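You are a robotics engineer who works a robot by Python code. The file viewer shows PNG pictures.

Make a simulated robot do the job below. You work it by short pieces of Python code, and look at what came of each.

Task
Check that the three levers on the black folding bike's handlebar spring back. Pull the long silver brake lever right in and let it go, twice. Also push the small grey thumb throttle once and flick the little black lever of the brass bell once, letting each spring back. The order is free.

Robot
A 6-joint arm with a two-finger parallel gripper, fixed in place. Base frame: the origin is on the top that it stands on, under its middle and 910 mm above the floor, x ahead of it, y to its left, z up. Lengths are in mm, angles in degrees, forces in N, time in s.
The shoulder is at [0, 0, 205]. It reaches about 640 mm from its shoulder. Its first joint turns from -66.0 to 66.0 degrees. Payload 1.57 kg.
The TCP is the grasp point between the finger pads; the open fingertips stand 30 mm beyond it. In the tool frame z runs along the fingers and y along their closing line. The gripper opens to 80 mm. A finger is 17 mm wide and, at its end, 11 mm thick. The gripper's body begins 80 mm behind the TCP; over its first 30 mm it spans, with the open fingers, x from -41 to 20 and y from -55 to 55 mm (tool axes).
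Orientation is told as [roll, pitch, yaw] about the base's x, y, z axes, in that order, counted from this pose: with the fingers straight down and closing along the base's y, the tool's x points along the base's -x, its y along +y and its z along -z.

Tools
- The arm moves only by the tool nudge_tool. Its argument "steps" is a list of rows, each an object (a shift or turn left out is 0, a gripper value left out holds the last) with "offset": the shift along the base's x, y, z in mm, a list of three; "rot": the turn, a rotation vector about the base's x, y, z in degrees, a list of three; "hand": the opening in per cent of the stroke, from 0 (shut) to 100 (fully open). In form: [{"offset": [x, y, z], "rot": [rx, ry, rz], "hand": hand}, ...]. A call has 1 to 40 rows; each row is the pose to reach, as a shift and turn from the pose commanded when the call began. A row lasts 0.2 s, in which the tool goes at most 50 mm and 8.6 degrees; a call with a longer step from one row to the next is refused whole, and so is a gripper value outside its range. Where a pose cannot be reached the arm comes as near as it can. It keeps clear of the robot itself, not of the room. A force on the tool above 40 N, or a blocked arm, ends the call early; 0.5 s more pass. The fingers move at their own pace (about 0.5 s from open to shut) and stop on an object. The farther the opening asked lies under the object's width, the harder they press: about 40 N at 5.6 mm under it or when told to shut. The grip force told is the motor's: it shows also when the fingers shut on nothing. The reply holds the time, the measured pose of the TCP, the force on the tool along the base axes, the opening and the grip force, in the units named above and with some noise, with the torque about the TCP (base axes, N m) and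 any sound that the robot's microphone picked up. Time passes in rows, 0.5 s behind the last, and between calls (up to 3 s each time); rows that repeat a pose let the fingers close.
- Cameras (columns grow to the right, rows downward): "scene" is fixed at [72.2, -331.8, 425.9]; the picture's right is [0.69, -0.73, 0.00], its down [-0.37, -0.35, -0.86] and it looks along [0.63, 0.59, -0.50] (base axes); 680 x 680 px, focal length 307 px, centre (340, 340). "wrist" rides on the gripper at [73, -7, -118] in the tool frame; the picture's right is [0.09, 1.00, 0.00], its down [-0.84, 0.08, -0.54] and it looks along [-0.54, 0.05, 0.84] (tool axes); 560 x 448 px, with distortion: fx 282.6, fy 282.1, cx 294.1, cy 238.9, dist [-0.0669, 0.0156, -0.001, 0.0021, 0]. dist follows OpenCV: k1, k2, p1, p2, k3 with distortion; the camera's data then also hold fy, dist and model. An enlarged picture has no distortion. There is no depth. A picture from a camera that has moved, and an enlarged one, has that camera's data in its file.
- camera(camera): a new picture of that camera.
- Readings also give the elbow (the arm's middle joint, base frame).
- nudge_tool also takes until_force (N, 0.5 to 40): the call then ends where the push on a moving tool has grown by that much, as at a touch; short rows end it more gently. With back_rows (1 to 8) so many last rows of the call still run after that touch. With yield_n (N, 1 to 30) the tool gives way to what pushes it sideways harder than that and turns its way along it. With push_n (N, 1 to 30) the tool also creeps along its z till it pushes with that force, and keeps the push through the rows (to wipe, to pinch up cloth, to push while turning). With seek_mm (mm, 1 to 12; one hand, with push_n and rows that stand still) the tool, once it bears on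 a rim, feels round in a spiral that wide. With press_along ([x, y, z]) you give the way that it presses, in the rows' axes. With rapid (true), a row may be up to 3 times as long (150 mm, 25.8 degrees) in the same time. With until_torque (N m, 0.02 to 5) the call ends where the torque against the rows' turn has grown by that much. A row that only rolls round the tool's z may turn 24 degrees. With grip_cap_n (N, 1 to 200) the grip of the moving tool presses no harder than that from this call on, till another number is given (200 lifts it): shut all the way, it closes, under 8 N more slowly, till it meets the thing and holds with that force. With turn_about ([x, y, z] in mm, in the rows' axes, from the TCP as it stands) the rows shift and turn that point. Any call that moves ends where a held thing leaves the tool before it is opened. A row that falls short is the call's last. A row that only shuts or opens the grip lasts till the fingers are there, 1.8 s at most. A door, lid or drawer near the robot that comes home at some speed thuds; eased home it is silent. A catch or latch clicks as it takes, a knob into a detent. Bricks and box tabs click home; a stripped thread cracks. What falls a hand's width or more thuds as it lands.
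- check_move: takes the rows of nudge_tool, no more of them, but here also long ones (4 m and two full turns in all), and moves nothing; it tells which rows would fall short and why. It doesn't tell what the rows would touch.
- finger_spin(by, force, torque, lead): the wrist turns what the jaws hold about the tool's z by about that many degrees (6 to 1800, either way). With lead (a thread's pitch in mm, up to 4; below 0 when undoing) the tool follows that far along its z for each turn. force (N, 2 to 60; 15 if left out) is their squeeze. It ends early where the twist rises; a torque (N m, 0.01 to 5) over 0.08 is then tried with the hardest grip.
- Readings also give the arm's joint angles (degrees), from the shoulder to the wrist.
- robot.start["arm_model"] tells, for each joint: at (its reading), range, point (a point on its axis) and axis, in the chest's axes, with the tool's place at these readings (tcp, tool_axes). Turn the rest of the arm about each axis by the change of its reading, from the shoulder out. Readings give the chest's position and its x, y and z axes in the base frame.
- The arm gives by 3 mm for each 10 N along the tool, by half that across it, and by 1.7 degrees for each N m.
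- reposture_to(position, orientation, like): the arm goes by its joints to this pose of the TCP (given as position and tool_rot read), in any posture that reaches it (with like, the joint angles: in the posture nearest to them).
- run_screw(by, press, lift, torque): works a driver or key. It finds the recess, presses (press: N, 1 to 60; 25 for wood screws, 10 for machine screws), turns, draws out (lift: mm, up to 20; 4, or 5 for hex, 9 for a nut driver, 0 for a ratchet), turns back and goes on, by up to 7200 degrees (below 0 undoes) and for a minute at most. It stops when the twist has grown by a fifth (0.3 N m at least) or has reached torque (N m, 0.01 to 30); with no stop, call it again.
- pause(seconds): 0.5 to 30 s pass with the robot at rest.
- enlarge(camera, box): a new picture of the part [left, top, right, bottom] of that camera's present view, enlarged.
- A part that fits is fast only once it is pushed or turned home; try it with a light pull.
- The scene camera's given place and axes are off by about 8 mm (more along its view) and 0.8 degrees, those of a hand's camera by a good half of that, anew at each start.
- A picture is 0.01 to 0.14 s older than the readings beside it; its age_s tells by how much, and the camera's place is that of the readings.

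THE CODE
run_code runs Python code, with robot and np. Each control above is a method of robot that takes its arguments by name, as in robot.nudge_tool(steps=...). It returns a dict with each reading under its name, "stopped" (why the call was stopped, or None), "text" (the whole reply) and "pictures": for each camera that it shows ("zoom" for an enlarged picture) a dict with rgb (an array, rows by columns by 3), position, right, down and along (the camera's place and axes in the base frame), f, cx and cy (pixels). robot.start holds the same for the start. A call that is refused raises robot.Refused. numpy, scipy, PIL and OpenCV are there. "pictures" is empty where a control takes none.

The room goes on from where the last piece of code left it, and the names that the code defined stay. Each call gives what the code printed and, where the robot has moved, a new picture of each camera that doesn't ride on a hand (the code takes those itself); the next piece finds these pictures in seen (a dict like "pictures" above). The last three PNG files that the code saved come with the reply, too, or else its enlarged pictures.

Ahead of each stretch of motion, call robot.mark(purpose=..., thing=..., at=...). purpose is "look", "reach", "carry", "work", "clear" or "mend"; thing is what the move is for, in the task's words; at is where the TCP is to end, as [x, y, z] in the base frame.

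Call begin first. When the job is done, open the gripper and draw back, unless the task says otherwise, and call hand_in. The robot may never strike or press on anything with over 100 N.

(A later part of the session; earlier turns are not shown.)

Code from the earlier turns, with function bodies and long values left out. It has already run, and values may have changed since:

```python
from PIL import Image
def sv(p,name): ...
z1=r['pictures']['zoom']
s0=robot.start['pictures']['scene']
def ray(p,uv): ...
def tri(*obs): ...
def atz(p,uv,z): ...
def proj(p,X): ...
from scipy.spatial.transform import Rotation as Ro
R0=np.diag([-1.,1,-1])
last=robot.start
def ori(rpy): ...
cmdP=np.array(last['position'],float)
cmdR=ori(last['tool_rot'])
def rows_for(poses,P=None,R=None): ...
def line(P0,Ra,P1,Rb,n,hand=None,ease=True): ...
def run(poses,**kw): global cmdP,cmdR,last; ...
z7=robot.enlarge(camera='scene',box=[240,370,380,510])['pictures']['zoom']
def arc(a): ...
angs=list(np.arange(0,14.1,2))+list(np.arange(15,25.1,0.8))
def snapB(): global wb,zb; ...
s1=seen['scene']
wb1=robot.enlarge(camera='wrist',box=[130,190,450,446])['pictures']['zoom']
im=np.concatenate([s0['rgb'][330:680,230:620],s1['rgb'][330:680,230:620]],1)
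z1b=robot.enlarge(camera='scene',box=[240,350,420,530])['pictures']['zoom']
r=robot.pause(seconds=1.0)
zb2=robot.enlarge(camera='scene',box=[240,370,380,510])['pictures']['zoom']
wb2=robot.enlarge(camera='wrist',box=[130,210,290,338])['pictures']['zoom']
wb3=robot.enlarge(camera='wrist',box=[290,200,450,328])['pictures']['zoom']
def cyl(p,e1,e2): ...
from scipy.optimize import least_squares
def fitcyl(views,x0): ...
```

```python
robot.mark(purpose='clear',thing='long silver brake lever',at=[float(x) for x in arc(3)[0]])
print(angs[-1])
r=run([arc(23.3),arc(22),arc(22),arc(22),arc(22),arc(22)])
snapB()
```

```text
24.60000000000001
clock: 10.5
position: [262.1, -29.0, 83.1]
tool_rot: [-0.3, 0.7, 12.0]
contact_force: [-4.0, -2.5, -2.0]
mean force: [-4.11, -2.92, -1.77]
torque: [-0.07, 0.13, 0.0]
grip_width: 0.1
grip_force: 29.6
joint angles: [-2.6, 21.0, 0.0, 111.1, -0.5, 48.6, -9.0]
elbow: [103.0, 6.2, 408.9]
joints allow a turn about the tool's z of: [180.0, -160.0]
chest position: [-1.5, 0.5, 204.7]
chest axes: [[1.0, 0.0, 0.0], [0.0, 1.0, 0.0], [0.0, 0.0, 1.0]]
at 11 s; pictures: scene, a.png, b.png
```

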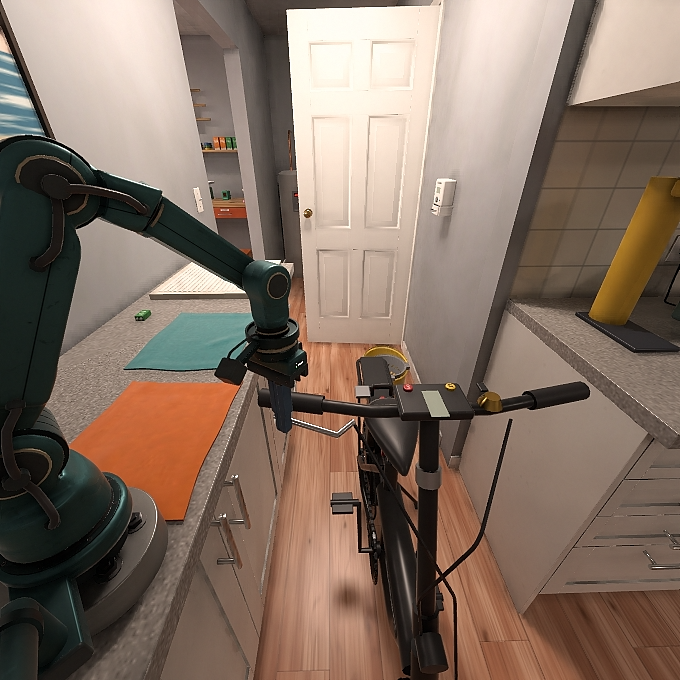

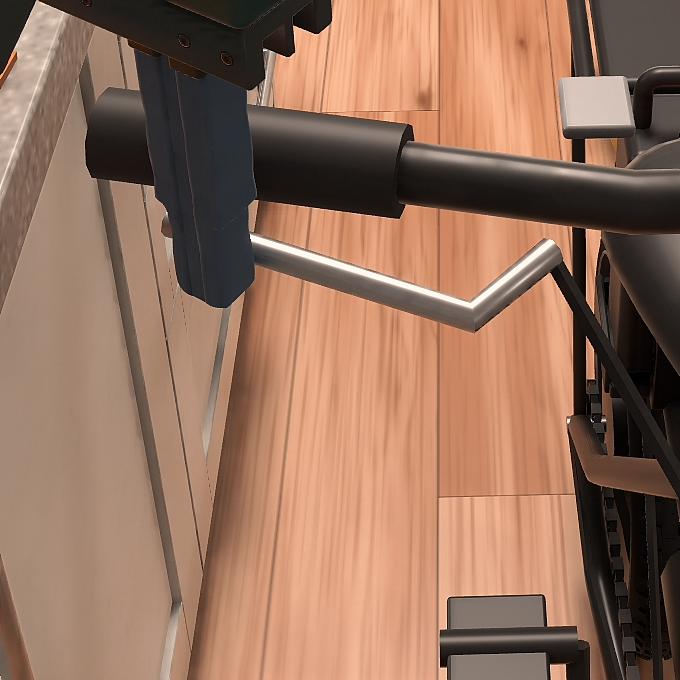

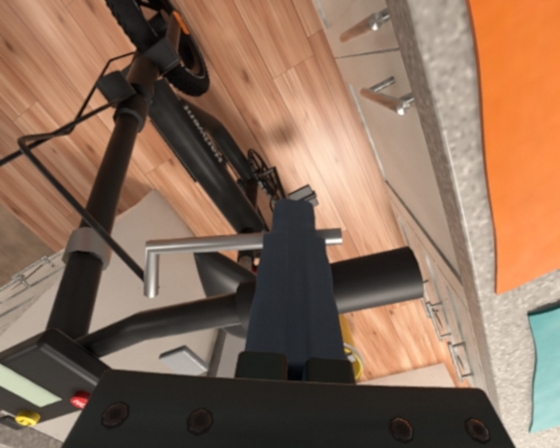

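```python
def az(a): return np.array([np.cos(np.radians(a)),np.sin(np.radians(a)),0])
def fingerpts(w,sgn,L=29):
    xs=np.linspace(-8.5,8.5,7); ys=np.linspace(0,11,5); zs=np.linspace(-30,L,60)
    g=np.array([[x*(1 if y<6 else 0.85),sgn*(w/2+y),z] for x in xs for y in ys for z in zs]); return g
def world(P,R,g): return P+R.apply(g@R0.T)
def dcyl(pts,A,B,r):
    a=(B-A);L=np.linalg.norm(a);a=a/L;t=(pts-A)@a;rad=np.linalg.norm(pts-A-np.outer(t,a),axis=1)-r
    ax=np.maximum(-t,t-L)
    d=np.where((rad>0)&(ax>0),np.hypot(rad,ax),np.maximum(rad,ax));return d.min()
print('now',atz(zb,(474,317),67),atz(zb,(164,225),67),atz(zb,(553,250),67))
pv=np.array([346.,-103,67])
def lever(a,pv=pv):  # a: degrees eased off from the 14 deg state
    Q=Ro.from_rotvec([0,0,np.radians(a)])
    return pv+Q.apply(np.array([307.5,-102,67])-[346,-103,67]),pv+Q.apply(np.array([270.6,2.8,67])-[346,-103,67])
GA=np.array([338.5,-42,69.]);GB=np.array([279,57,69.])
Pm=np.array(last['position']);Rm=ori(last['tool_rot'])
for a in (2,2.5,3): print(a,lever(a),[dcyl(world(Pm,Rm,fingerpts(0,s)),*lever(a),4.5) for s in (-1,1)])
print('cmd',cmdP,'meas',Pm)
def sm(x): x=np.clip(x,0,1); return x*x*(3-2*x)
def touchpose(yaw,tilt,w,A,B,fromtip=27,zt=15):
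    R=ori([tilt,0,yaw]); a=(B-A)/np.linalg.norm(B-A); nl=np.array([a[1],-a[0],0])
    E=B-a*fromtip-nl*4.5
    P=E-R.apply(R0@np.array([-8.5,-w/2,zt])); P=P-nl*6
    for k in range(12):
        d=dcyl(world(P,R,fingerpts(w,-1)),A,B,4.5); P=P+nl*d
    return P,R
N=28; path=[]
for i in range(1,N+1):
    yaw=12+13*sm(i/3)-85*sm((i-7)/18)
    tilt=30*sm((i-1)/9)-30*sm((i-20)/8)
    w=80*np.clip((i-2)/8,0,1)
    A,B=lever(2.5+1.0*sm(i/3))
    P,R=touchpose(yaw,tilt,w,A,B)
    path.append((P,R,w/0.8))
    print(i,P.round(1),round(yaw),round(tilt),w,'lev+',round(dcyl(world(P,R,fingerpts(w,1)),A,B,4.5),1),'grip+',round(dcyl(world(P,R,fingerpts(w,1)),GA,GB,16.5),1),
      'step',round(np.degrees((R*(path[-2][1] if i>1 else cmdR).inv()).magnitude()),1))
print(robot.check_move(steps=rows_for(path))['text'])
```

```text
now [ 308.5 -103.7   67. ] [266.1  -0.8  67. ] [ 346.8 -102.9   67. ]
2 (array([ 307.48855366, -103.3442398 ,   67.        ]), array([2.66953565e+02, 1.04127447e-01, 6.70000000e+01])) [np.float64(2.4583084990035804), np.float64(1.5607271905581657)]
2.5 (array([ 307.49302408, -103.68029819,   67.        ]), array([266.05683291,  -0.58959996,  67.        ])) [np.float64(1.6008600050413566), np.float64(0.6559752250280972)]
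3 (array([ 307.50042696, -104.01630478,   67.        ]), array([265.16618891,  -1.29112632,  67.        ])) [np.float64(0.7402067126003171), np.float64(-0.2519035018192062)]
cmd [263.66734476 -31.06300884  82.        ] meas [262.1 -29.   83.1]
1 [263.4 -29.9  82. ] 15 0 0.0 lev+ -0.6 grip+ 31.7 step 3.4
2 [263.2 -31.7  82. ] 22 1 0.0 lev+ -0.1 grip+ 33.4 step 6.3
3 [261.1 -28.7  82.3] 25 4 10.0 lev+ 0.6 grip+ 33.3 step 4.4
4 [259.4 -25.2  83.2] 25 8 20.0 lev+ 0.9 grip+ 32.3 step 4.0
5 [257.9 -22.   84.9] 25 13 30.0 lev+ 3.6 grip+ 31.2 step 4.7
6 [256.6 -19.1  87.3] 25 17 40.0 lev+ 13.6 grip+ 30.0 step 5.0
7 [255.4 -16.5  90.3] 25 22 50.0 lev+ 23.9 grip+ 29.4 step 4.7
8 [254.4 -13.7  93.7] 24 26 60.0 lev+ 34.2 grip+ 29.4 step 4.1
9 [254.  -10.2  97.1] 22 29 70.0 lev+ 44.3 grip+ 28.7 step 3.5
10 [253.9  -5.6 100. ] 19 30 80.0 lev+ 54.2 grip+ 27.6 step 3.5
11 [255.7  -4.4 100. ] 14 30 80.0 lev+ 54.0 grip+ 22.9 step 4.4
12 [258.   -3.2 100. ] 9 30 80.0 lev+ 53.9 grip+ 18.0 step 5.3
13 [260.7  -2.  100. ] 3 30 80.0 lev+ 54.1 grip+ 13.7 step 6.0
14 [263.7  -1.1 100. ] -4 30 80.0 lev+ 54.4 grip+ 10.6 step 6.5
15 [267.   -0.5 100. ] -10 30 80.0 lev+ 55.1 grip+ 9.4 step 6.9
16 [270.4  -0.3 100. ] -18 30 80.0 lev+ 56.1 grip+ 9.4 step 7.1
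17 [273.8  -0.6 100. ] -25 30 80.0 lev+ 57.4 grip+ 9.4 step 7.1
18 [277.1  -1.2 100. ] -31 30 80.0 lev+ 59.0 grip+ 10.6 step 6.9
19 [280.2  -2.2 100. ] -38 30 80.0 lev+ 60.8 grip+ 12.6 step 6.5
20 [282.8  -3.4 100. ] -44 30 80.0 lev+ 62.7 grip+ 14.7 step 6.0
21 [285.7  -4.2  99.4] -49 29 80.0 lev+ 64.5 grip+ 15.6 step 5.5
22 [289.2  -4.3  97.7] -54 25 80.0 lev+ 66.0 grip+ 15.0 step 5.6
23 [292.8  -4.1  95.1] -57 21 80.0 lev+ 67.2 grip+ 14.0 step 5.9
24 [296.   -3.6  91.8] -59 15 80.0 lev+ 68.1 grip+ 13.3 step 5.9
25 [298.4  -2.8  88.4] -60 9 80.0 lev+ 68.3 grip+ 12.5 step 5.6
26 [299.9  -1.9  85.2] -60 5 80.0 lev+ 68.3 grip+ 12.2 step 4.8
27 [300.7  -1.4  82.9] -60 1 80.0 lev+ 68.3 grip+ 12.2 step 3.4
28 [301.   -1.3  82. ] -60 0 80.0 lev+ 68.3 grip+ 12.2 step 1.3
every row is in reach
at 11 s; pictures: scene
```

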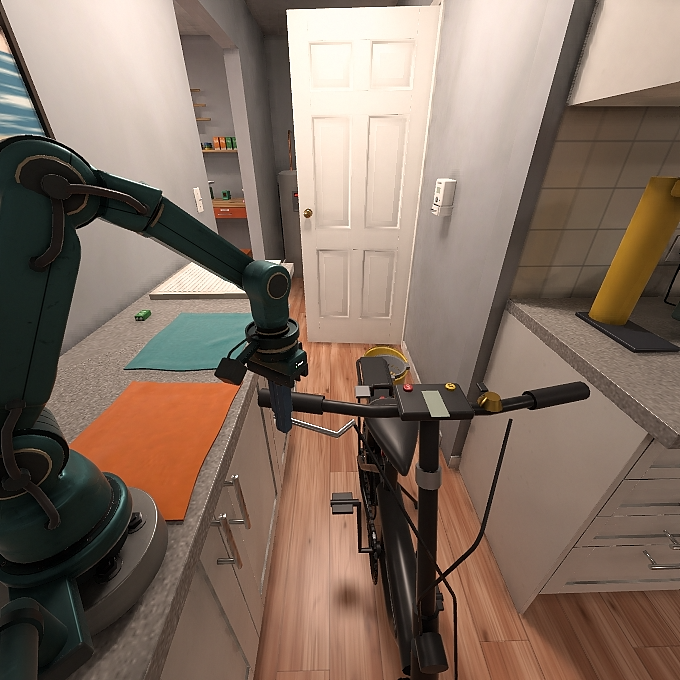

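```python
W=[0,0,13,24,35,46,56,65,73,80]+[80]*18
path=[]
for i in range(1,N+1):
    yaw=12+13*sm(i/3)-85*sm((i-7)/18); tilt=29*sm((i-1)/9)-29*sm((i-20)/8)
    A,B=lever(2.8+1.0*sm(i/3)); P,R=touchpose(yaw,tilt,W[i-1],A,B); path.append((P,R,W[i-1]/0.8))
cmdP=np.array([262.3,-29.3,82.7])
robot.mark(purpose='mend',thing='long silver brake lever',at=[float(x) for x in path[-1][0]])
r=run(path[:13])
snapB()
```

```text
clock: 13.6
position: [260.0, -2.5, 98.9]
tool_rot: [28.6, 0.6, 2.8]
contact_force: [-4.9, -2.5, -3.1]
torque: [-0.09, 0.15, -0.13]
grip_width: 80.1
grip_force: 1.3
joint angles: [14.5, 27.5, 0.0, 97.8, 29.5, 67.5, -31.9]
elbow: [123.5, -30.7, 393.9]
joints allow a turn about the tool's z of: [200.0, -140.0]
chest position: [-1.5, 0.5, 204.7]
chest axes: [[1.0, 0.0, 0.0], [0.0, 1.0, 0.0], [0.0, 0.0, 1.0]]
at 14 s; pictures: scene, a.png, b.png
```

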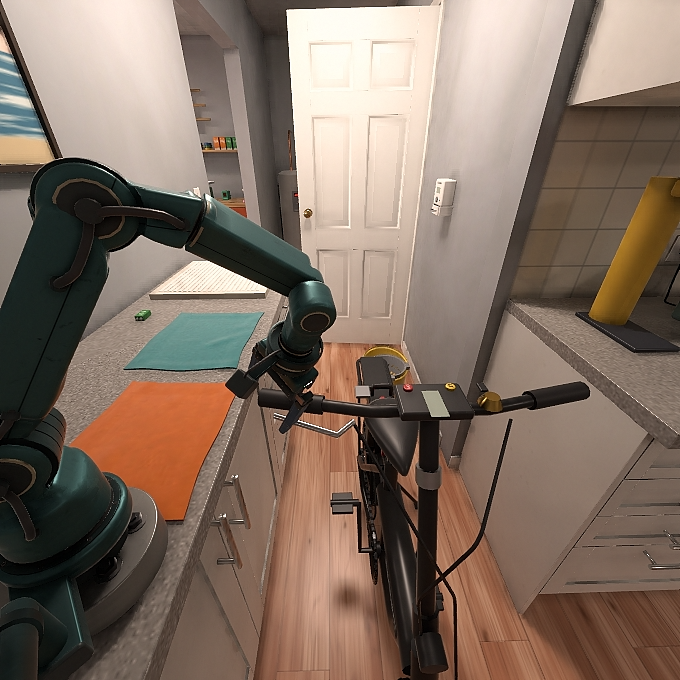

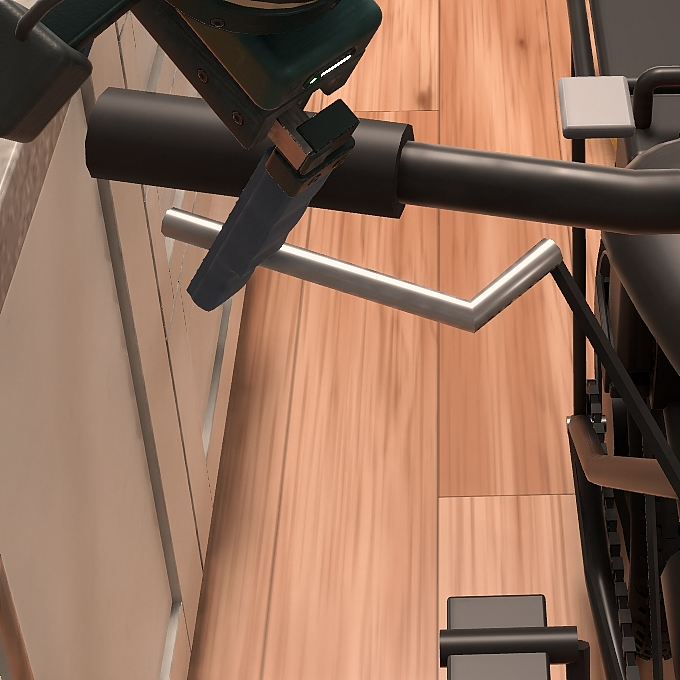

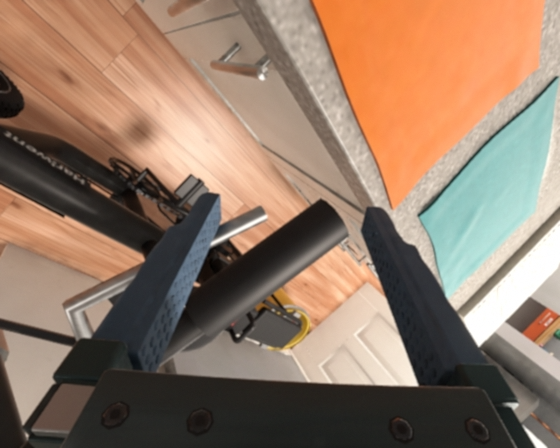

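```python
print(tri((zb,(168,222)),(wb,(264,213))))
r=run(path[13:])
snapB()
wc=robot.enlarge(camera='wrist',box=[170,150,420,350])['pictures']['zoom']; sv(wc,'c.png')
```

```text
(array([261.9,  -8.1,  74.2]), [1.8, 1.8])
clock: 16.9
position: [298.7, -3.0, 81.4]
tool_rot: [-0.5, 0.2, -60.2]
contact_force: [-3.9, -1.1, 0.3]
torque: [-0.02, 0.07, -0.07]
grip_width: 80.1
grip_force: 1.4
joint angles: [-7.3, 28.6, 0.0, 98.3, 0.0, 53.4, 67.5]
elbow: [127.1, 17.2, 393.9]
joints allow a turn about the tool's z of: [100.0, -240.0]
chest position: [-1.5, 0.5, 204.7]
chest axes: [[1.0, 0.0, 0.0], [0.0, 1.0, 0.0], [0.0, 0.0, 1.0]]
at 17 s; pictures: scene, a.png, b.png, c.png
```

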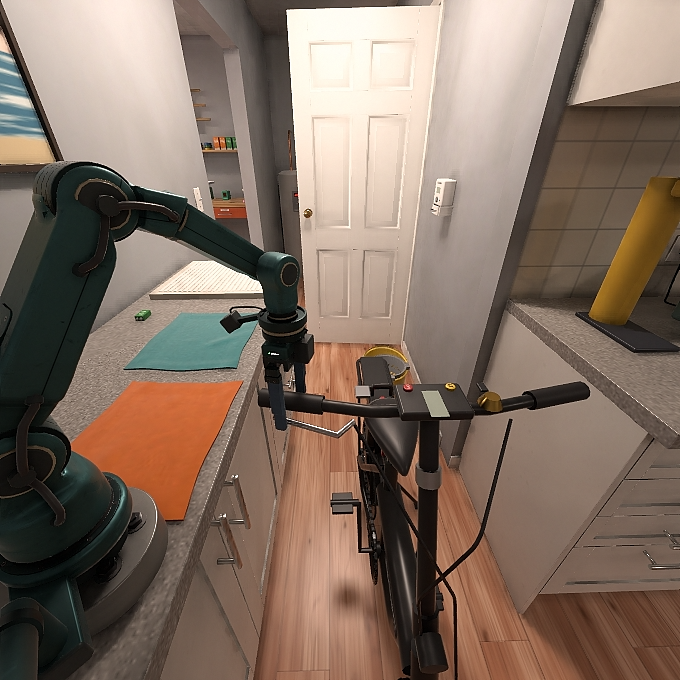

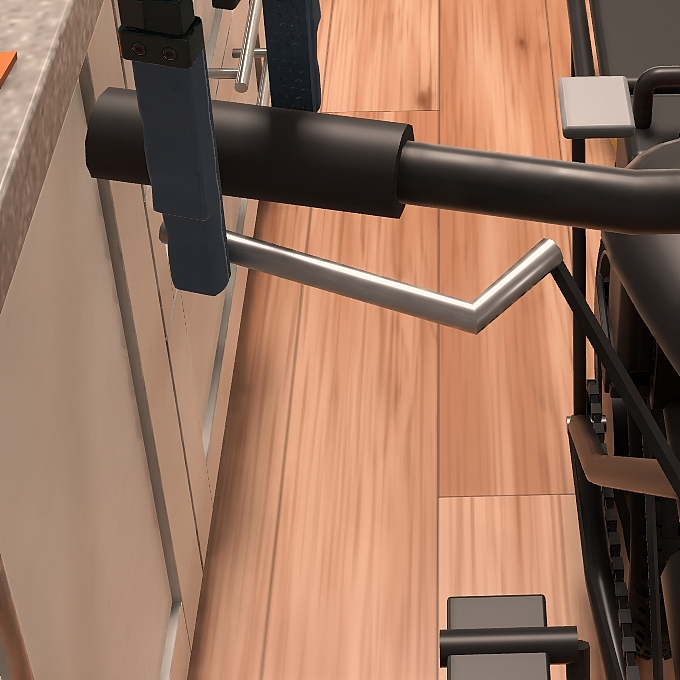

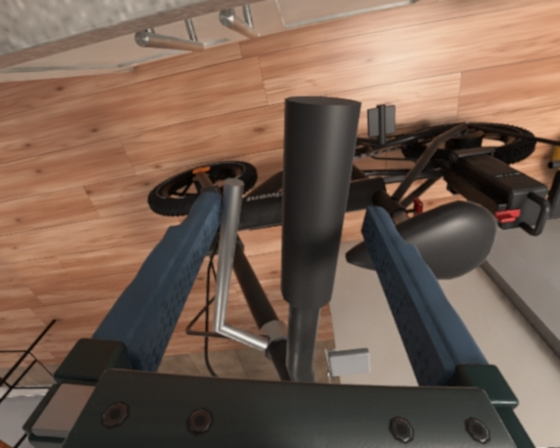

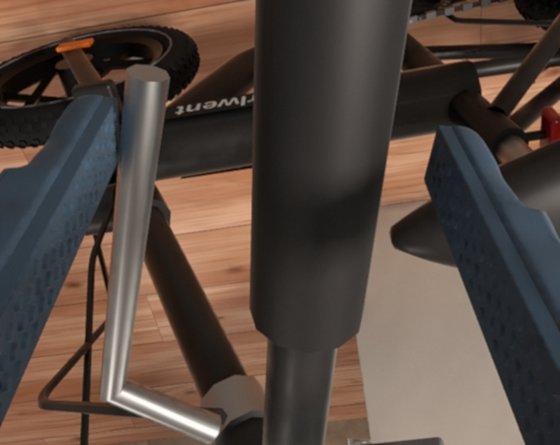

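```python
wth=robot.enlarge(camera='wrist',box=[290,320,400,408])['pictures']['zoom']
Rs=cmdR; nG=az(30); P0=cmdP.copy()
ps=[]
for w,d1,d2 in [(74,3,0),(68,6,0),(63,6,2),(58,6,4),(53,6,5.5),(48,6,6),(43,6,6),(43,6,6)]:
    ps.append((P0-nG*d1-az(55)*d2,Rs,w/0.8))
robot.mark(purpose='work',thing='long silver brake lever',at=[float(x) for x in ps[-1][0]])
r=run(ps)
snapB()
wc=robot.enlarge(camera='wrist',box=[170,150,420,350])['pictures']['zoom']; sv(wc,'c.png')
```

```text
clock: 18.6
position: [293.3, -5.9, 84.0]
tool_rot: [0.4, 0.7, -59.6]
contact_force: [2.6, 10.9, 3.9]
mean force: [3.28, 11.25, 3.7]
torque: [0.17, 0.02, 0.29]
grip_width: 57.3
grip_force: 39.1
joint angles: [-6.1, 27.0, 0.0, 100.3, 1.0, 52.6, 65.1]
elbow: [123.2, 17.4, 396.6]
joints allow a turn about the tool's z of: [100.0, -230.0]
chest position: [-1.5, 0.5, 204.7]
chest axes: [[1.0, 0.0, 0.0], [0.0, 1.0, 0.0], [0.0, 0.0, 1.0]]
heard: thud
at 19 s; pictures: scene, a.png, b.png, c.png
```

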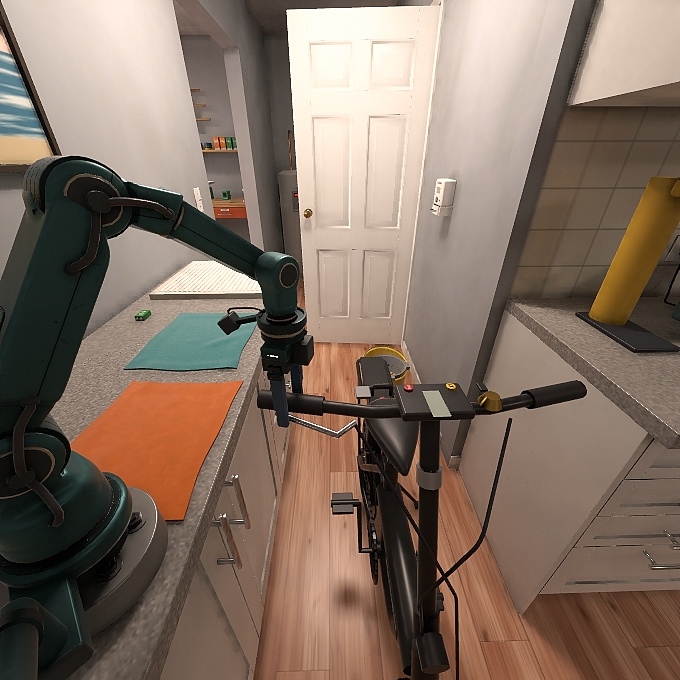

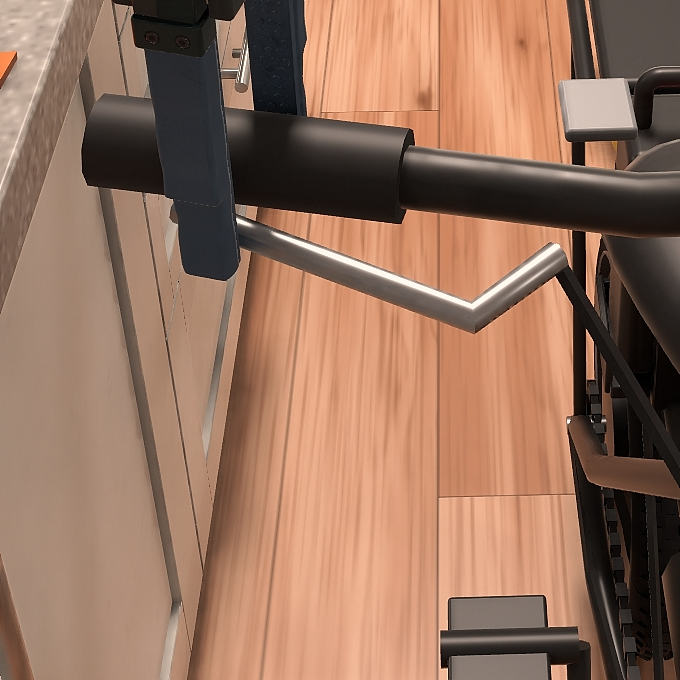

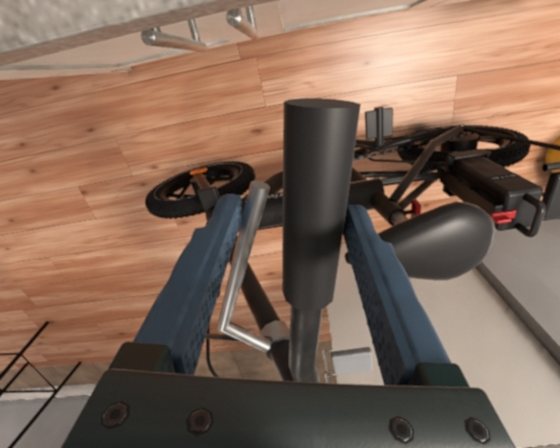

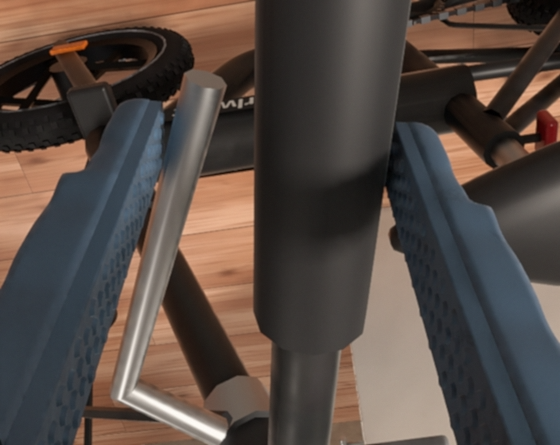

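```python
zfull1=zb; wfull1=wc
print('full',atz(zb,(474,317),67),atz(zb,(172,207),67),atz(zb,(557,254),67), 'cmd',cmdP)
sG=az(120); s_at=cmdP@sG
GC=nG*264.5+sG*s_at+[0,0,69]; GA2=GC-sG*60; GB2=GC+sG*55
def bpose(nf,tilt,w,zt=15):
    R=ori([tilt,0,-60]); E=nG*nf+sG*s_at+np.array([0,0,67.])
    return (E-R.apply(R0@np.array([0,-w/2,zt])),R,w/0.8)
rel=[(214,0,70),(204.5,0,80),(204,6,80),(203,13,80),(201,20,80),(196,26,80),(190,29,80),(187,29,80)]
for q in rel:
    P,R,h=bpose(*q); print(q,P.round(1),round(dcyl(world(P,R,fingerpts(q[2],1)),GA2,GB2,16.5),1))
ps=[bpose(*q) for q in rel]
robot.mark(purpose='clear',thing='long silver brake lever',at=[float(x) for x in ps[-1][0]])
r=run(ps)
snapB()
wc=robot.enlarge(camera='wrist',box=[170,150,420,350])['pictures']['zoom']; sv(wc,'c.png')
```

```text
full [ 308.5 -103.7   67. ] [273.1   4.2  67. ] [ 346.4 -105.    67. ] cmd [292.00638515  -9.5730717   82.        ]
(214, 0, 70) [292.8  -9.1  82. ] 3.0
(204.5, 0, 80) [288.9 -11.4  82. ] 3.5
(204, 6, 80) [286.9 -12.5  86.1] 3.1
(203, 13, 80) [283.8 -14.3  90.6] 3.1
(201, 20, 80) [279.3 -16.9  94.8] 4.0
(196, 26, 80) [272.3 -20.9  98. ] 6.1
(190, 29, 80) [265.7 -24.8  99.5] 8.1
(187, 29, 80) [263.1 -26.3  99.5] 8.1
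clock: 21.4
position: [264.3, -26.8, 101.3]
tool_rot: [28.9, 0.0, -59.7]
contact_force: [0.9, 0.5, 0.1]
torque: [0.0, 0.02, -0.01]
grip_width: 80.1
grip_force: 0.1
joint angles: [15.4, 7.9, 0.0, 126.8, 42.1, 31.2, 10.6]
elbow: [51.7, -16.9, 426.4]
joints allow a turn about the tool's z of: [160.0, -180.0]
chest position: [-1.5, 0.5, 204.7]
chest axes: [[1.0, 0.0, 0.0], [0.0, 1.0, 0.0], [0.0, 0.0, 1.0]]
at 21 s; pictures: scene, a.png, b.png, c.png
```

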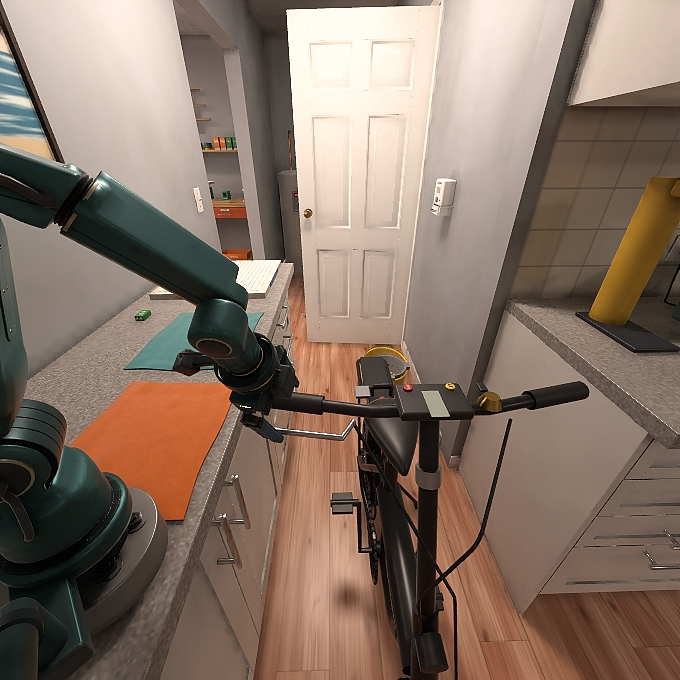

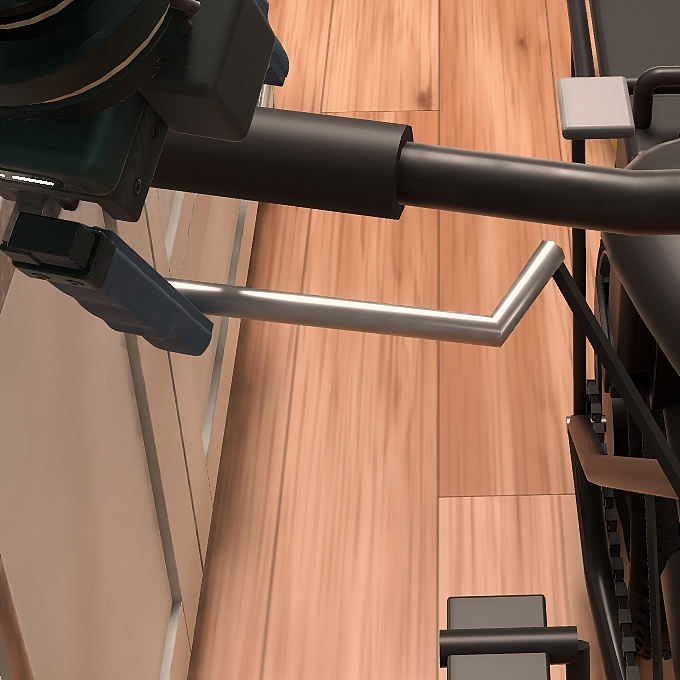

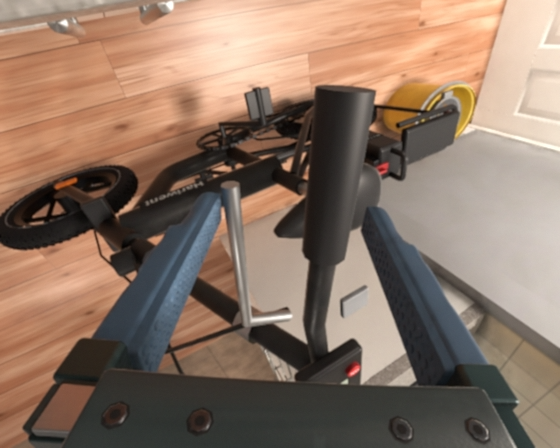

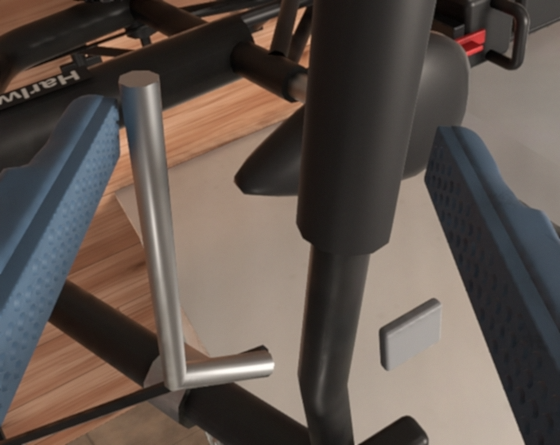

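```python
def ang(p,a,b,z=68):
    d=atz(p,b,z)-atz(p,a,z); return round(np.degrees(np.arctan2(d[1],d[0])),1)
print('rest now',ang(zb,(498,332),(220,300)),'rest at start',ang(z7,(510,375),(150,333)),'full',ang(zfull1,(474,317),(245,234)))
wrel=wc; zrel=zb
print('gin',tri((zb,(405,172)),(wc,(344,222))),tri((zb,(405,172)),(wc,(344,222)))[0]@nG)
GC=nG*270+sG*s_at+[0,0,69]; GA2=GC-sG*60; GB2=GC+sG*55
ent=[(192,29,80),(200,26,80),(206,20,80),(209,13,80),(210,6,80),(210,0,80)]
for q in ent:
    P,R,h=bpose(*q); print(q,P.round(1),round(dcyl(world(P,R,fingerpts(q[2],1)),GA2,GB2,16.5),1))
def cpose(nc,w): return bpose(nc-w/2,0,w)
sq=[cpose(251,80),cpose(252,74),cpose(254,68),cpose(256,64),cpose(256.5,60.5),cpose(256.5,57),cpose(256.5,53.5),cpose(256.5,49),cpose(256.5,49)]
ps=[bpose(*q) for q in ent]+sq
robot.mark(purpose='work',thing='long silver brake lever',at=[float(x) for x in ps[-1][0]])
r=run(ps)
snapB()
wc=robot.enlarge(camera='wrist',box=[170,150,420,350])['pictures']['zoom']; sv(wc,'c.png')
```

```text
rest now 125.0 rest at start 125.1 full 108.3
gin (array([337.9, -40.6,  63.1]), [3.6, 3.6]) 272.3299839387618
(192, 29, 80) [267.4 -23.8  99.5] 8.1
(200, 26, 80) [275.8 -18.9  98. ] 5.5
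(206, 20, 80) [283.7 -14.4  94.8] 3.6
(209, 13, 80) [289.  -11.3  90.6] 3.6
(210, 6, 80) [292.1  -9.5  86.1] 3.6
(210, 0, 80) [293.7  -8.6  82. ] 3.5
clock: 24.6
position: [297.4, -8.0, 81.0]
tool_rot: [-1.0, 0.0, -60.6]
contact_force: [-1.6, 1.0, -0.6]
torque: [-0.07, 0.16, -0.18]
grip_width: 64.6
grip_force: 5.0
joint angles: [-6.5, 28.6, 0.0, 98.4, -0.5, 53.9, 67.4]
elbow: [125.6, 19.1, 392.9]
joints allow a turn about the tool's z of: [100.0, -240.0]
chest position: [-1.5, 0.5, 204.7]
chest axes: [[1.0, 0.0, 0.0], [0.0, 1.0, 0.0], [0.0, 0.0, 1.0]]
stopped in row 10: the held thing left the tool; the commanded pose is now the measured one
at 25 s; pictures: scene, a.png, b.png, c.png
```

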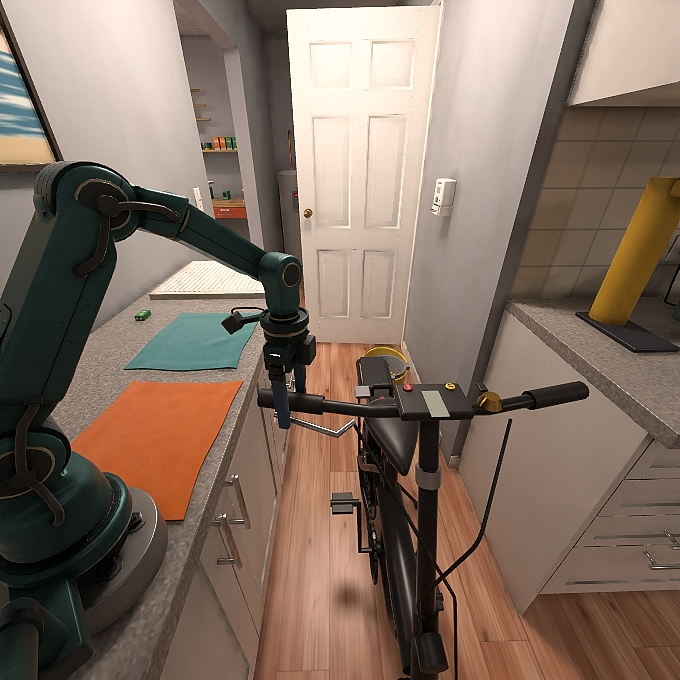

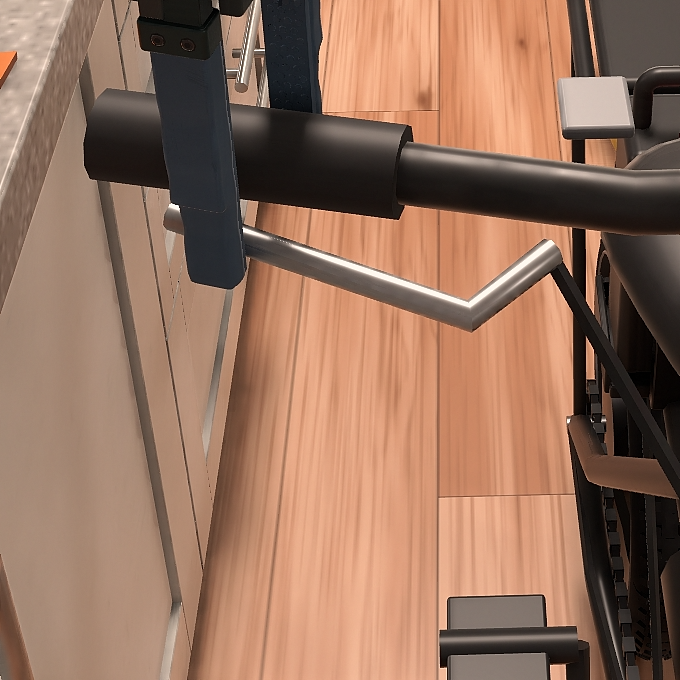

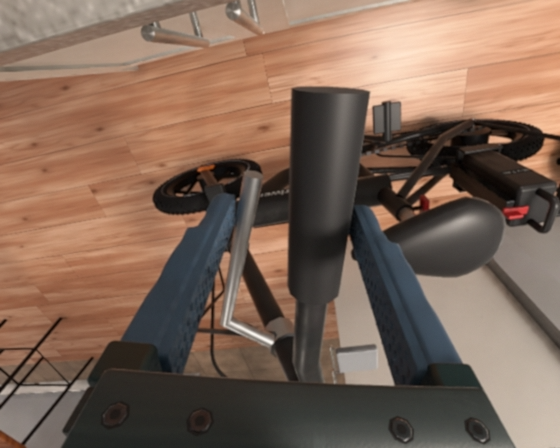

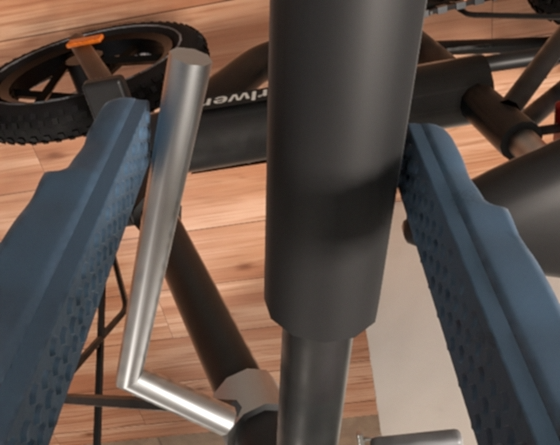

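```python
P0=cmdP.copy(); Rq=cmdR
ps=[(P0+nG*d,Rq,w/0.8) for w,d in [(60,2),(56,3.5),(49,3.5),(49,3.5)]]
r=run(ps)
snapB()
wc=robot.enlarge(camera='wrist',box=[170,150,420,350])['pictures']['zoom']; sv(wc,'c.png')
```

```text
clock: 25.7
position: [299.7, -7.4, 82.2]
tool_rot: [-0.8, -0.2, -60.6]
contact_force: [-3.8, -2.6, -0.4]
mean force: [-2.67, -1.15, 1.43]
torque: [0.07, -0.12, -0.06]
grip_width: 58.9
grip_force: 38.2
joint angles: [-6.8, 29.0, 0.0, 97.9, -0.6, 53.9, 67.8]
elbow: [130.7, 14.4, 390.0]
joints allow a turn about the tool's z of: [100.0, -240.0]
chest position: [-1.5, 0.5, 204.7]
chest axes: [[1.0, 0.0, 0.0], [0.0, 1.0, 0.0], [0.0, 0.0, 1.0]]
heard: thud
at 26 s; pictures: scene, a.png, b.png, c.png
```

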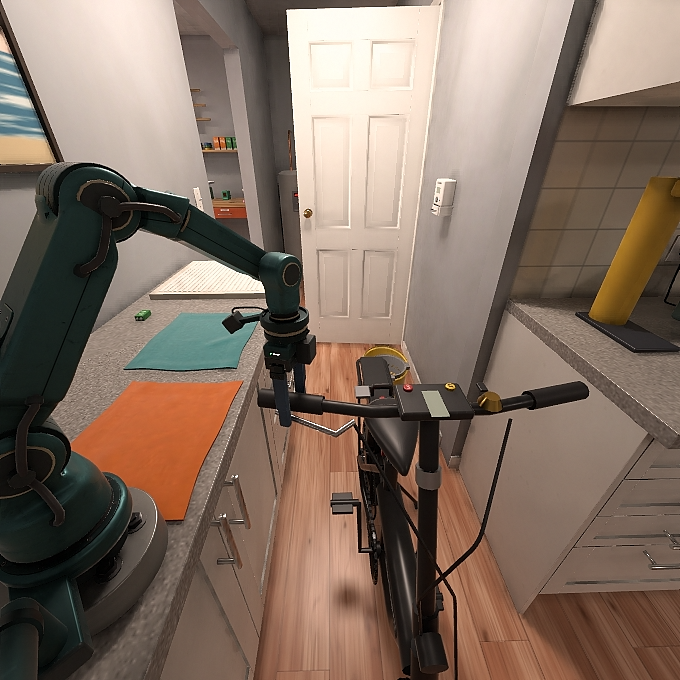

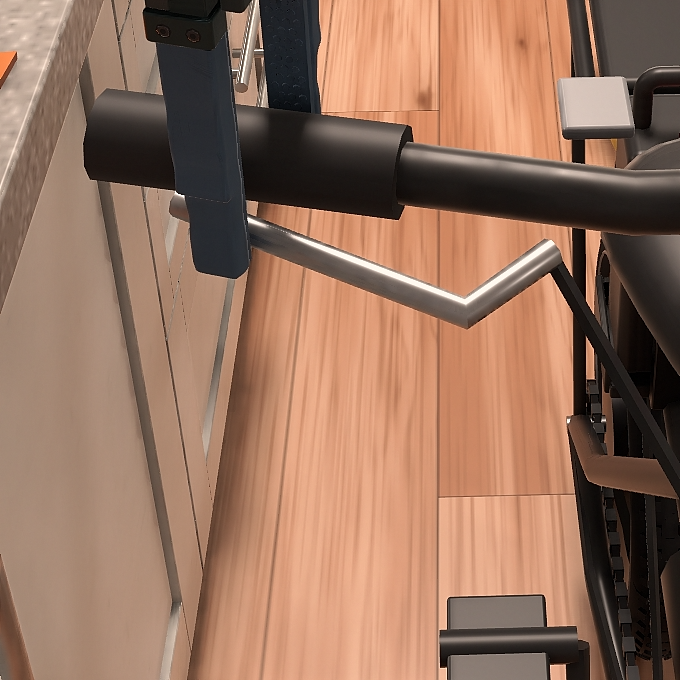

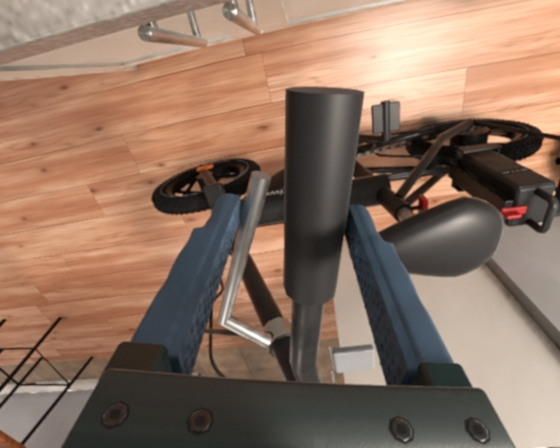

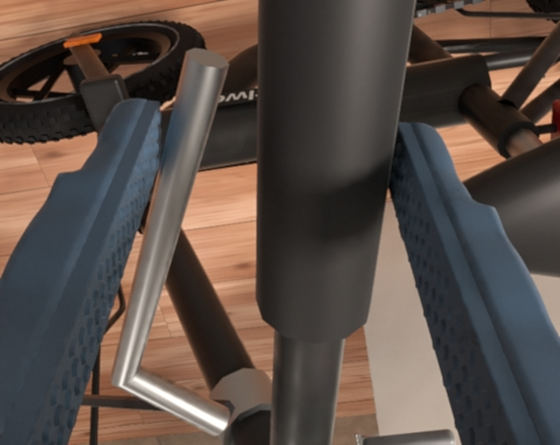

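```python
print('full2',ang(zb,(467,313),(255,231)))
wth=robot.enlarge(camera='wrist',box=[290,320,400,408])['pictures']['zoom']; sv(wth,'a.png')
zt=robot.enlarge(camera='scene',box=[330,365,400,435])['pictures']['zoom']; sv(zt,'b.png')
zl=robot.enlarge(camera='scene',box=[445,365,515,435])['pictures']['zoom']; sv(zl,'c.png')
```

```text
full2 106.8
at 26 s; pictures: a.png, b.png, c.png
```

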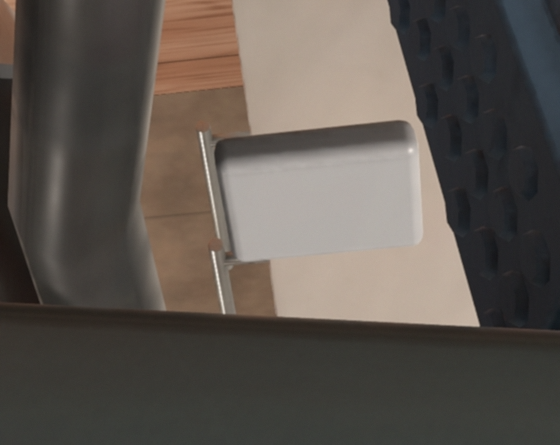

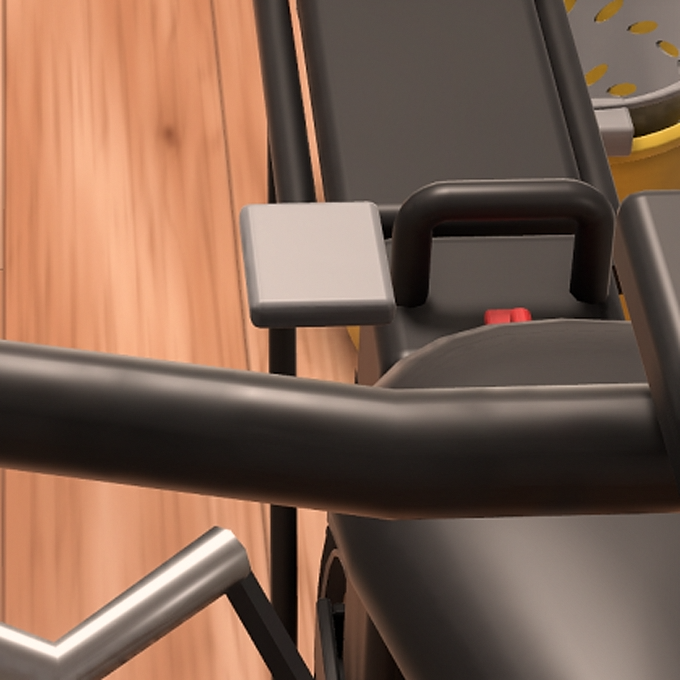

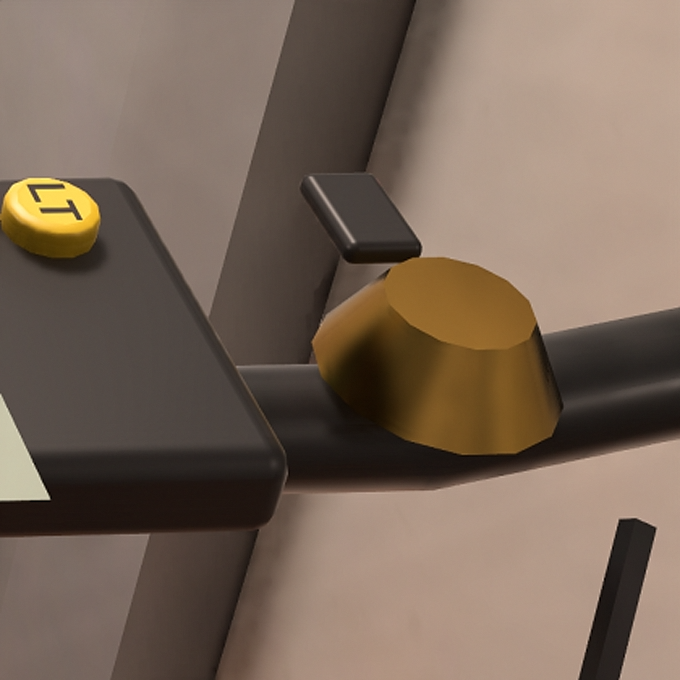

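```python
C=[]
for a,b in [((253,305),(221,167)),((243,206),(415,150)),((391,303),(232,260)),((376,203),(420,243))]:
    t=tri((zt,a),(wth,b)); C.append(t[0]); print(t,atz(zt,a,78),atz(wth,b,78))
print(np.mean(C,0))
print('bar bend',tri((zt,(392,453)),(wth,(74,207))),atz(zt,(392,453),69))
print('centre via tilt view',tri((zt,(316,254)),(wrel,(413,336)),(wth,(322,205))),tri((wrel,(413,336)),(wth,(322,205))))
print('bell top',atz(zl,(461,303),97),'lever',[atz(zl,(360,209),z) for z in (85,90,95)],'LT',atz(zl,(52,207),104))
print('display',atz(zl,(125,180),99),atz(zl,(280,455),99),atz(zt,(622,196),99))
def Rdir(azim,tilt,roll=0):
    return Ro.from_euler('z',azim,degrees=True)*Ro.from_euler('y',-tilt,degrees=True)*Ro.from_euler('z',roll,degrees=True)
for tip,a,t in [([403,-74,60],-46,15),([403,-74,60],-46,25),([403,-74,110],-46,15),([403,-74,110],-46,25),([542,-225,90],-46,50),([542,-225,90],-46,60),([542,-225,90],-30,50),([542,-225,90],-23,45),([542,-225,120],-30,52)]:
    R=Rdir(a,t); P=np.array(tip)-R.apply([0,0,-28])
    print(tip,a,t,robot.check_move(steps=rows_for([(P,R)]))['text'], np.linalg.norm(P-R.apply([0,0,-214])-[0,0,205]).round())
```

```text
(array([382.4, -75.3,  78.3]), [1.7, 1.7]) [384.9 -74.2  78. ] [380.3 -74.4  78. ]
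(array([402.4, -55.9,  78. ]), [1.5, 1.5]) [404.5 -55.   78. ] [400.2 -55.1  78. ]
(array([399. , -92.8,  78.3]), [2.0, 2.0]) [402.  -91.5  78. ] [396.4 -91.6  78. ]
(array([420. , -73. ,  77.5]), [1.7, 1.7]) [421.9 -72.2  78. ] [416.6 -71.4  78. ]
[400.95  -74.25   78.025]
bar bend (array([ 380. , -109. ,   67.5]), [1.4, 1.4]) [ 380.5 -109.4   69. ]
centre via tilt view (array([400.9, -74.5,  75.6]), [3.5, 3.5, 0.7]) (array([403. , -76.9,  72. ]), [1.6, 1.6])
bell top [ 519.5 -248.1   97. ] lever [array([ 549.4, -222.3,   85. ]), array([ 542.4, -223.9,   90. ]), array([ 535.4, -225.5,   95. ])] LT [ 487.4 -190.2  104. ]
display [ 509.6 -193.8   99. ] [ 461.2 -241.6   99. ] [ 431.6 -117.6   99. ]
[403, -74, 60] -46 15 every row is in reach 371.0
[403, -74, 60] -46 25 every row is in reach 340.0
[403, -74, 110] -46 15 every row is in reach 386.0
[403, -74, 110] -46 25 every row is in reach 354.0
[542, -225, 90] -46 50 every row is in reach 425.0
[542, -225, 90] -46 60 every row is in reach 403.0
[542, -225, 90] -30 50 every row is in reach 406.0
[542, -225, 90] -23 45 every row is in reach 420.0
[542, -225, 120] -30 52 every row is in reach 404.0
at 26 s; pictures: scene
```

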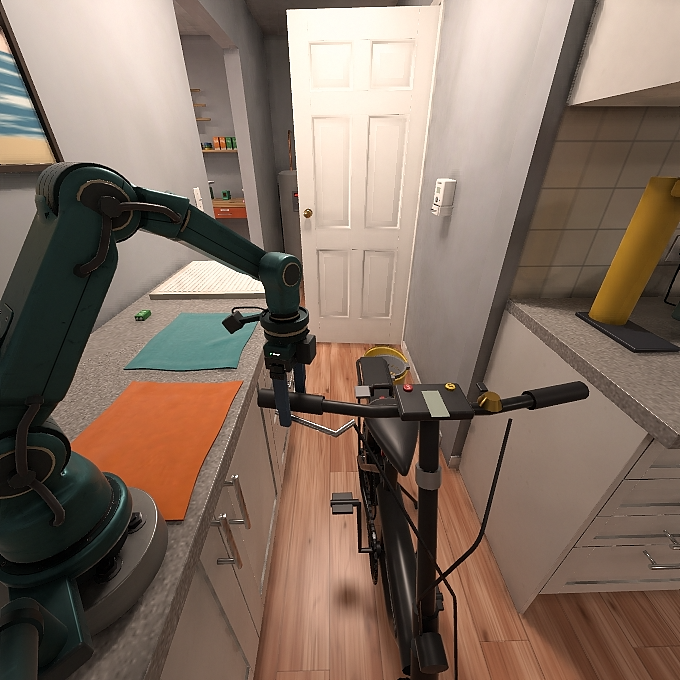

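```python
uB=az(-46); vB=az(44)
def tcp_for(tip,R,L=28): return np.array(tip,float)-R.apply([0,0,-L])
Rt=Rdir(-10,14,-80); TH=np.array([401,-74.3,78.])
Pth=tcp_for(TH+10*vB+[0,0,22],Rt)
P0=cmdP.copy(); Rq=cmdR
print(P0@nG)
Pup=P0-nG*9+[0,0,50]
ps=[(P0-nG*5,Rq,90),(P0-nG*8.5,Rq,100),(P0-nG*9+[0,0,3],Rq,100),(P0-nG*9+[0,0,15],Rq,100),(P0-nG*9+[0,0,33],Rq,100),(Pup,Rq,100)]
robot.mark(purpose='clear',thing='long silver brake lever',at=[float(x) for x in Pup])
r=run(ps)
if not r['stopped']:
    ps=line(cmdP,cmdR,Pth,Rt,8,hand=0)
    ps=[(p+[0,0,10*np.sin(np.pi*(i+1)/8)],R,h) for i,(p,R,h) in enumerate(ps)]
    robot.mark(purpose='reach',thing='small grey thumb throttle',at=[float(x) for x in Pth])
    r=run(ps)
zb=robot.enlarge(camera='scene',box=[250,330,420,500])['pictures']['zoom']; sv(zb,'a.png')
w2=robot.camera(camera='wrist')['pictures']['wrist']; sv(w2,'b.png')
print(Pth,proj(w2,[542,-224,90]),proj(w2,TH))
```

```text
257.05595508549203
clock: 27.3
position: [290.7, -9.7, 131.7]
tool_rot: [-0.7, 0.0, -60.2]
contact_force: [0.5, -0.6, 0.1]
torque: [-0.02, 0.02, 0.01]
grip_width: 79.9
grip_force: 0.1
joint angles: [-6.2, 21.9, 0.0, 93.3, -0.3, 65.4, 66.6]
elbow: [107.5, 11.4, 408.8]
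joints allow a turn about the tool's z of: [100.0, -230.0]
chest position: [-1.5, 0.5, 204.7]
chest axes: [[1.0, 0.0, 0.0], [0.0, 1.0, 0.0], [0.0, 0.0, 1.0]]
clock: 29.3
position: [401.9, -65.0, 128.6]
tool_rot: [13.8, -2.3, -90.2]
contact_force: [-1.1, -0.4, 0.7]
torque: [0.0, -0.01, 0.0]
grip_width: 0.0
grip_force: 30.8
joint angles: [2.5, 39.0, 0.0, 67.7, -2.1, 59.4, 88.3]
elbow: [162.5, -10.3, 368.1]
joints allow a turn about the tool's z of: [80.0, -260.0]
chest position: [-1.5, 0.5, 204.7]
chest axes: [[1.0, 0.0, 0.0], [0.0, 1.0, 0.0], [0.0, 0.0, 1.0]]
[401.52249437 -66.177156   127.16828034] [398.98722465 332.26382213] [272.19125367 205.16112097]
at 29 s; pictures: scene, a.png, b.png
```

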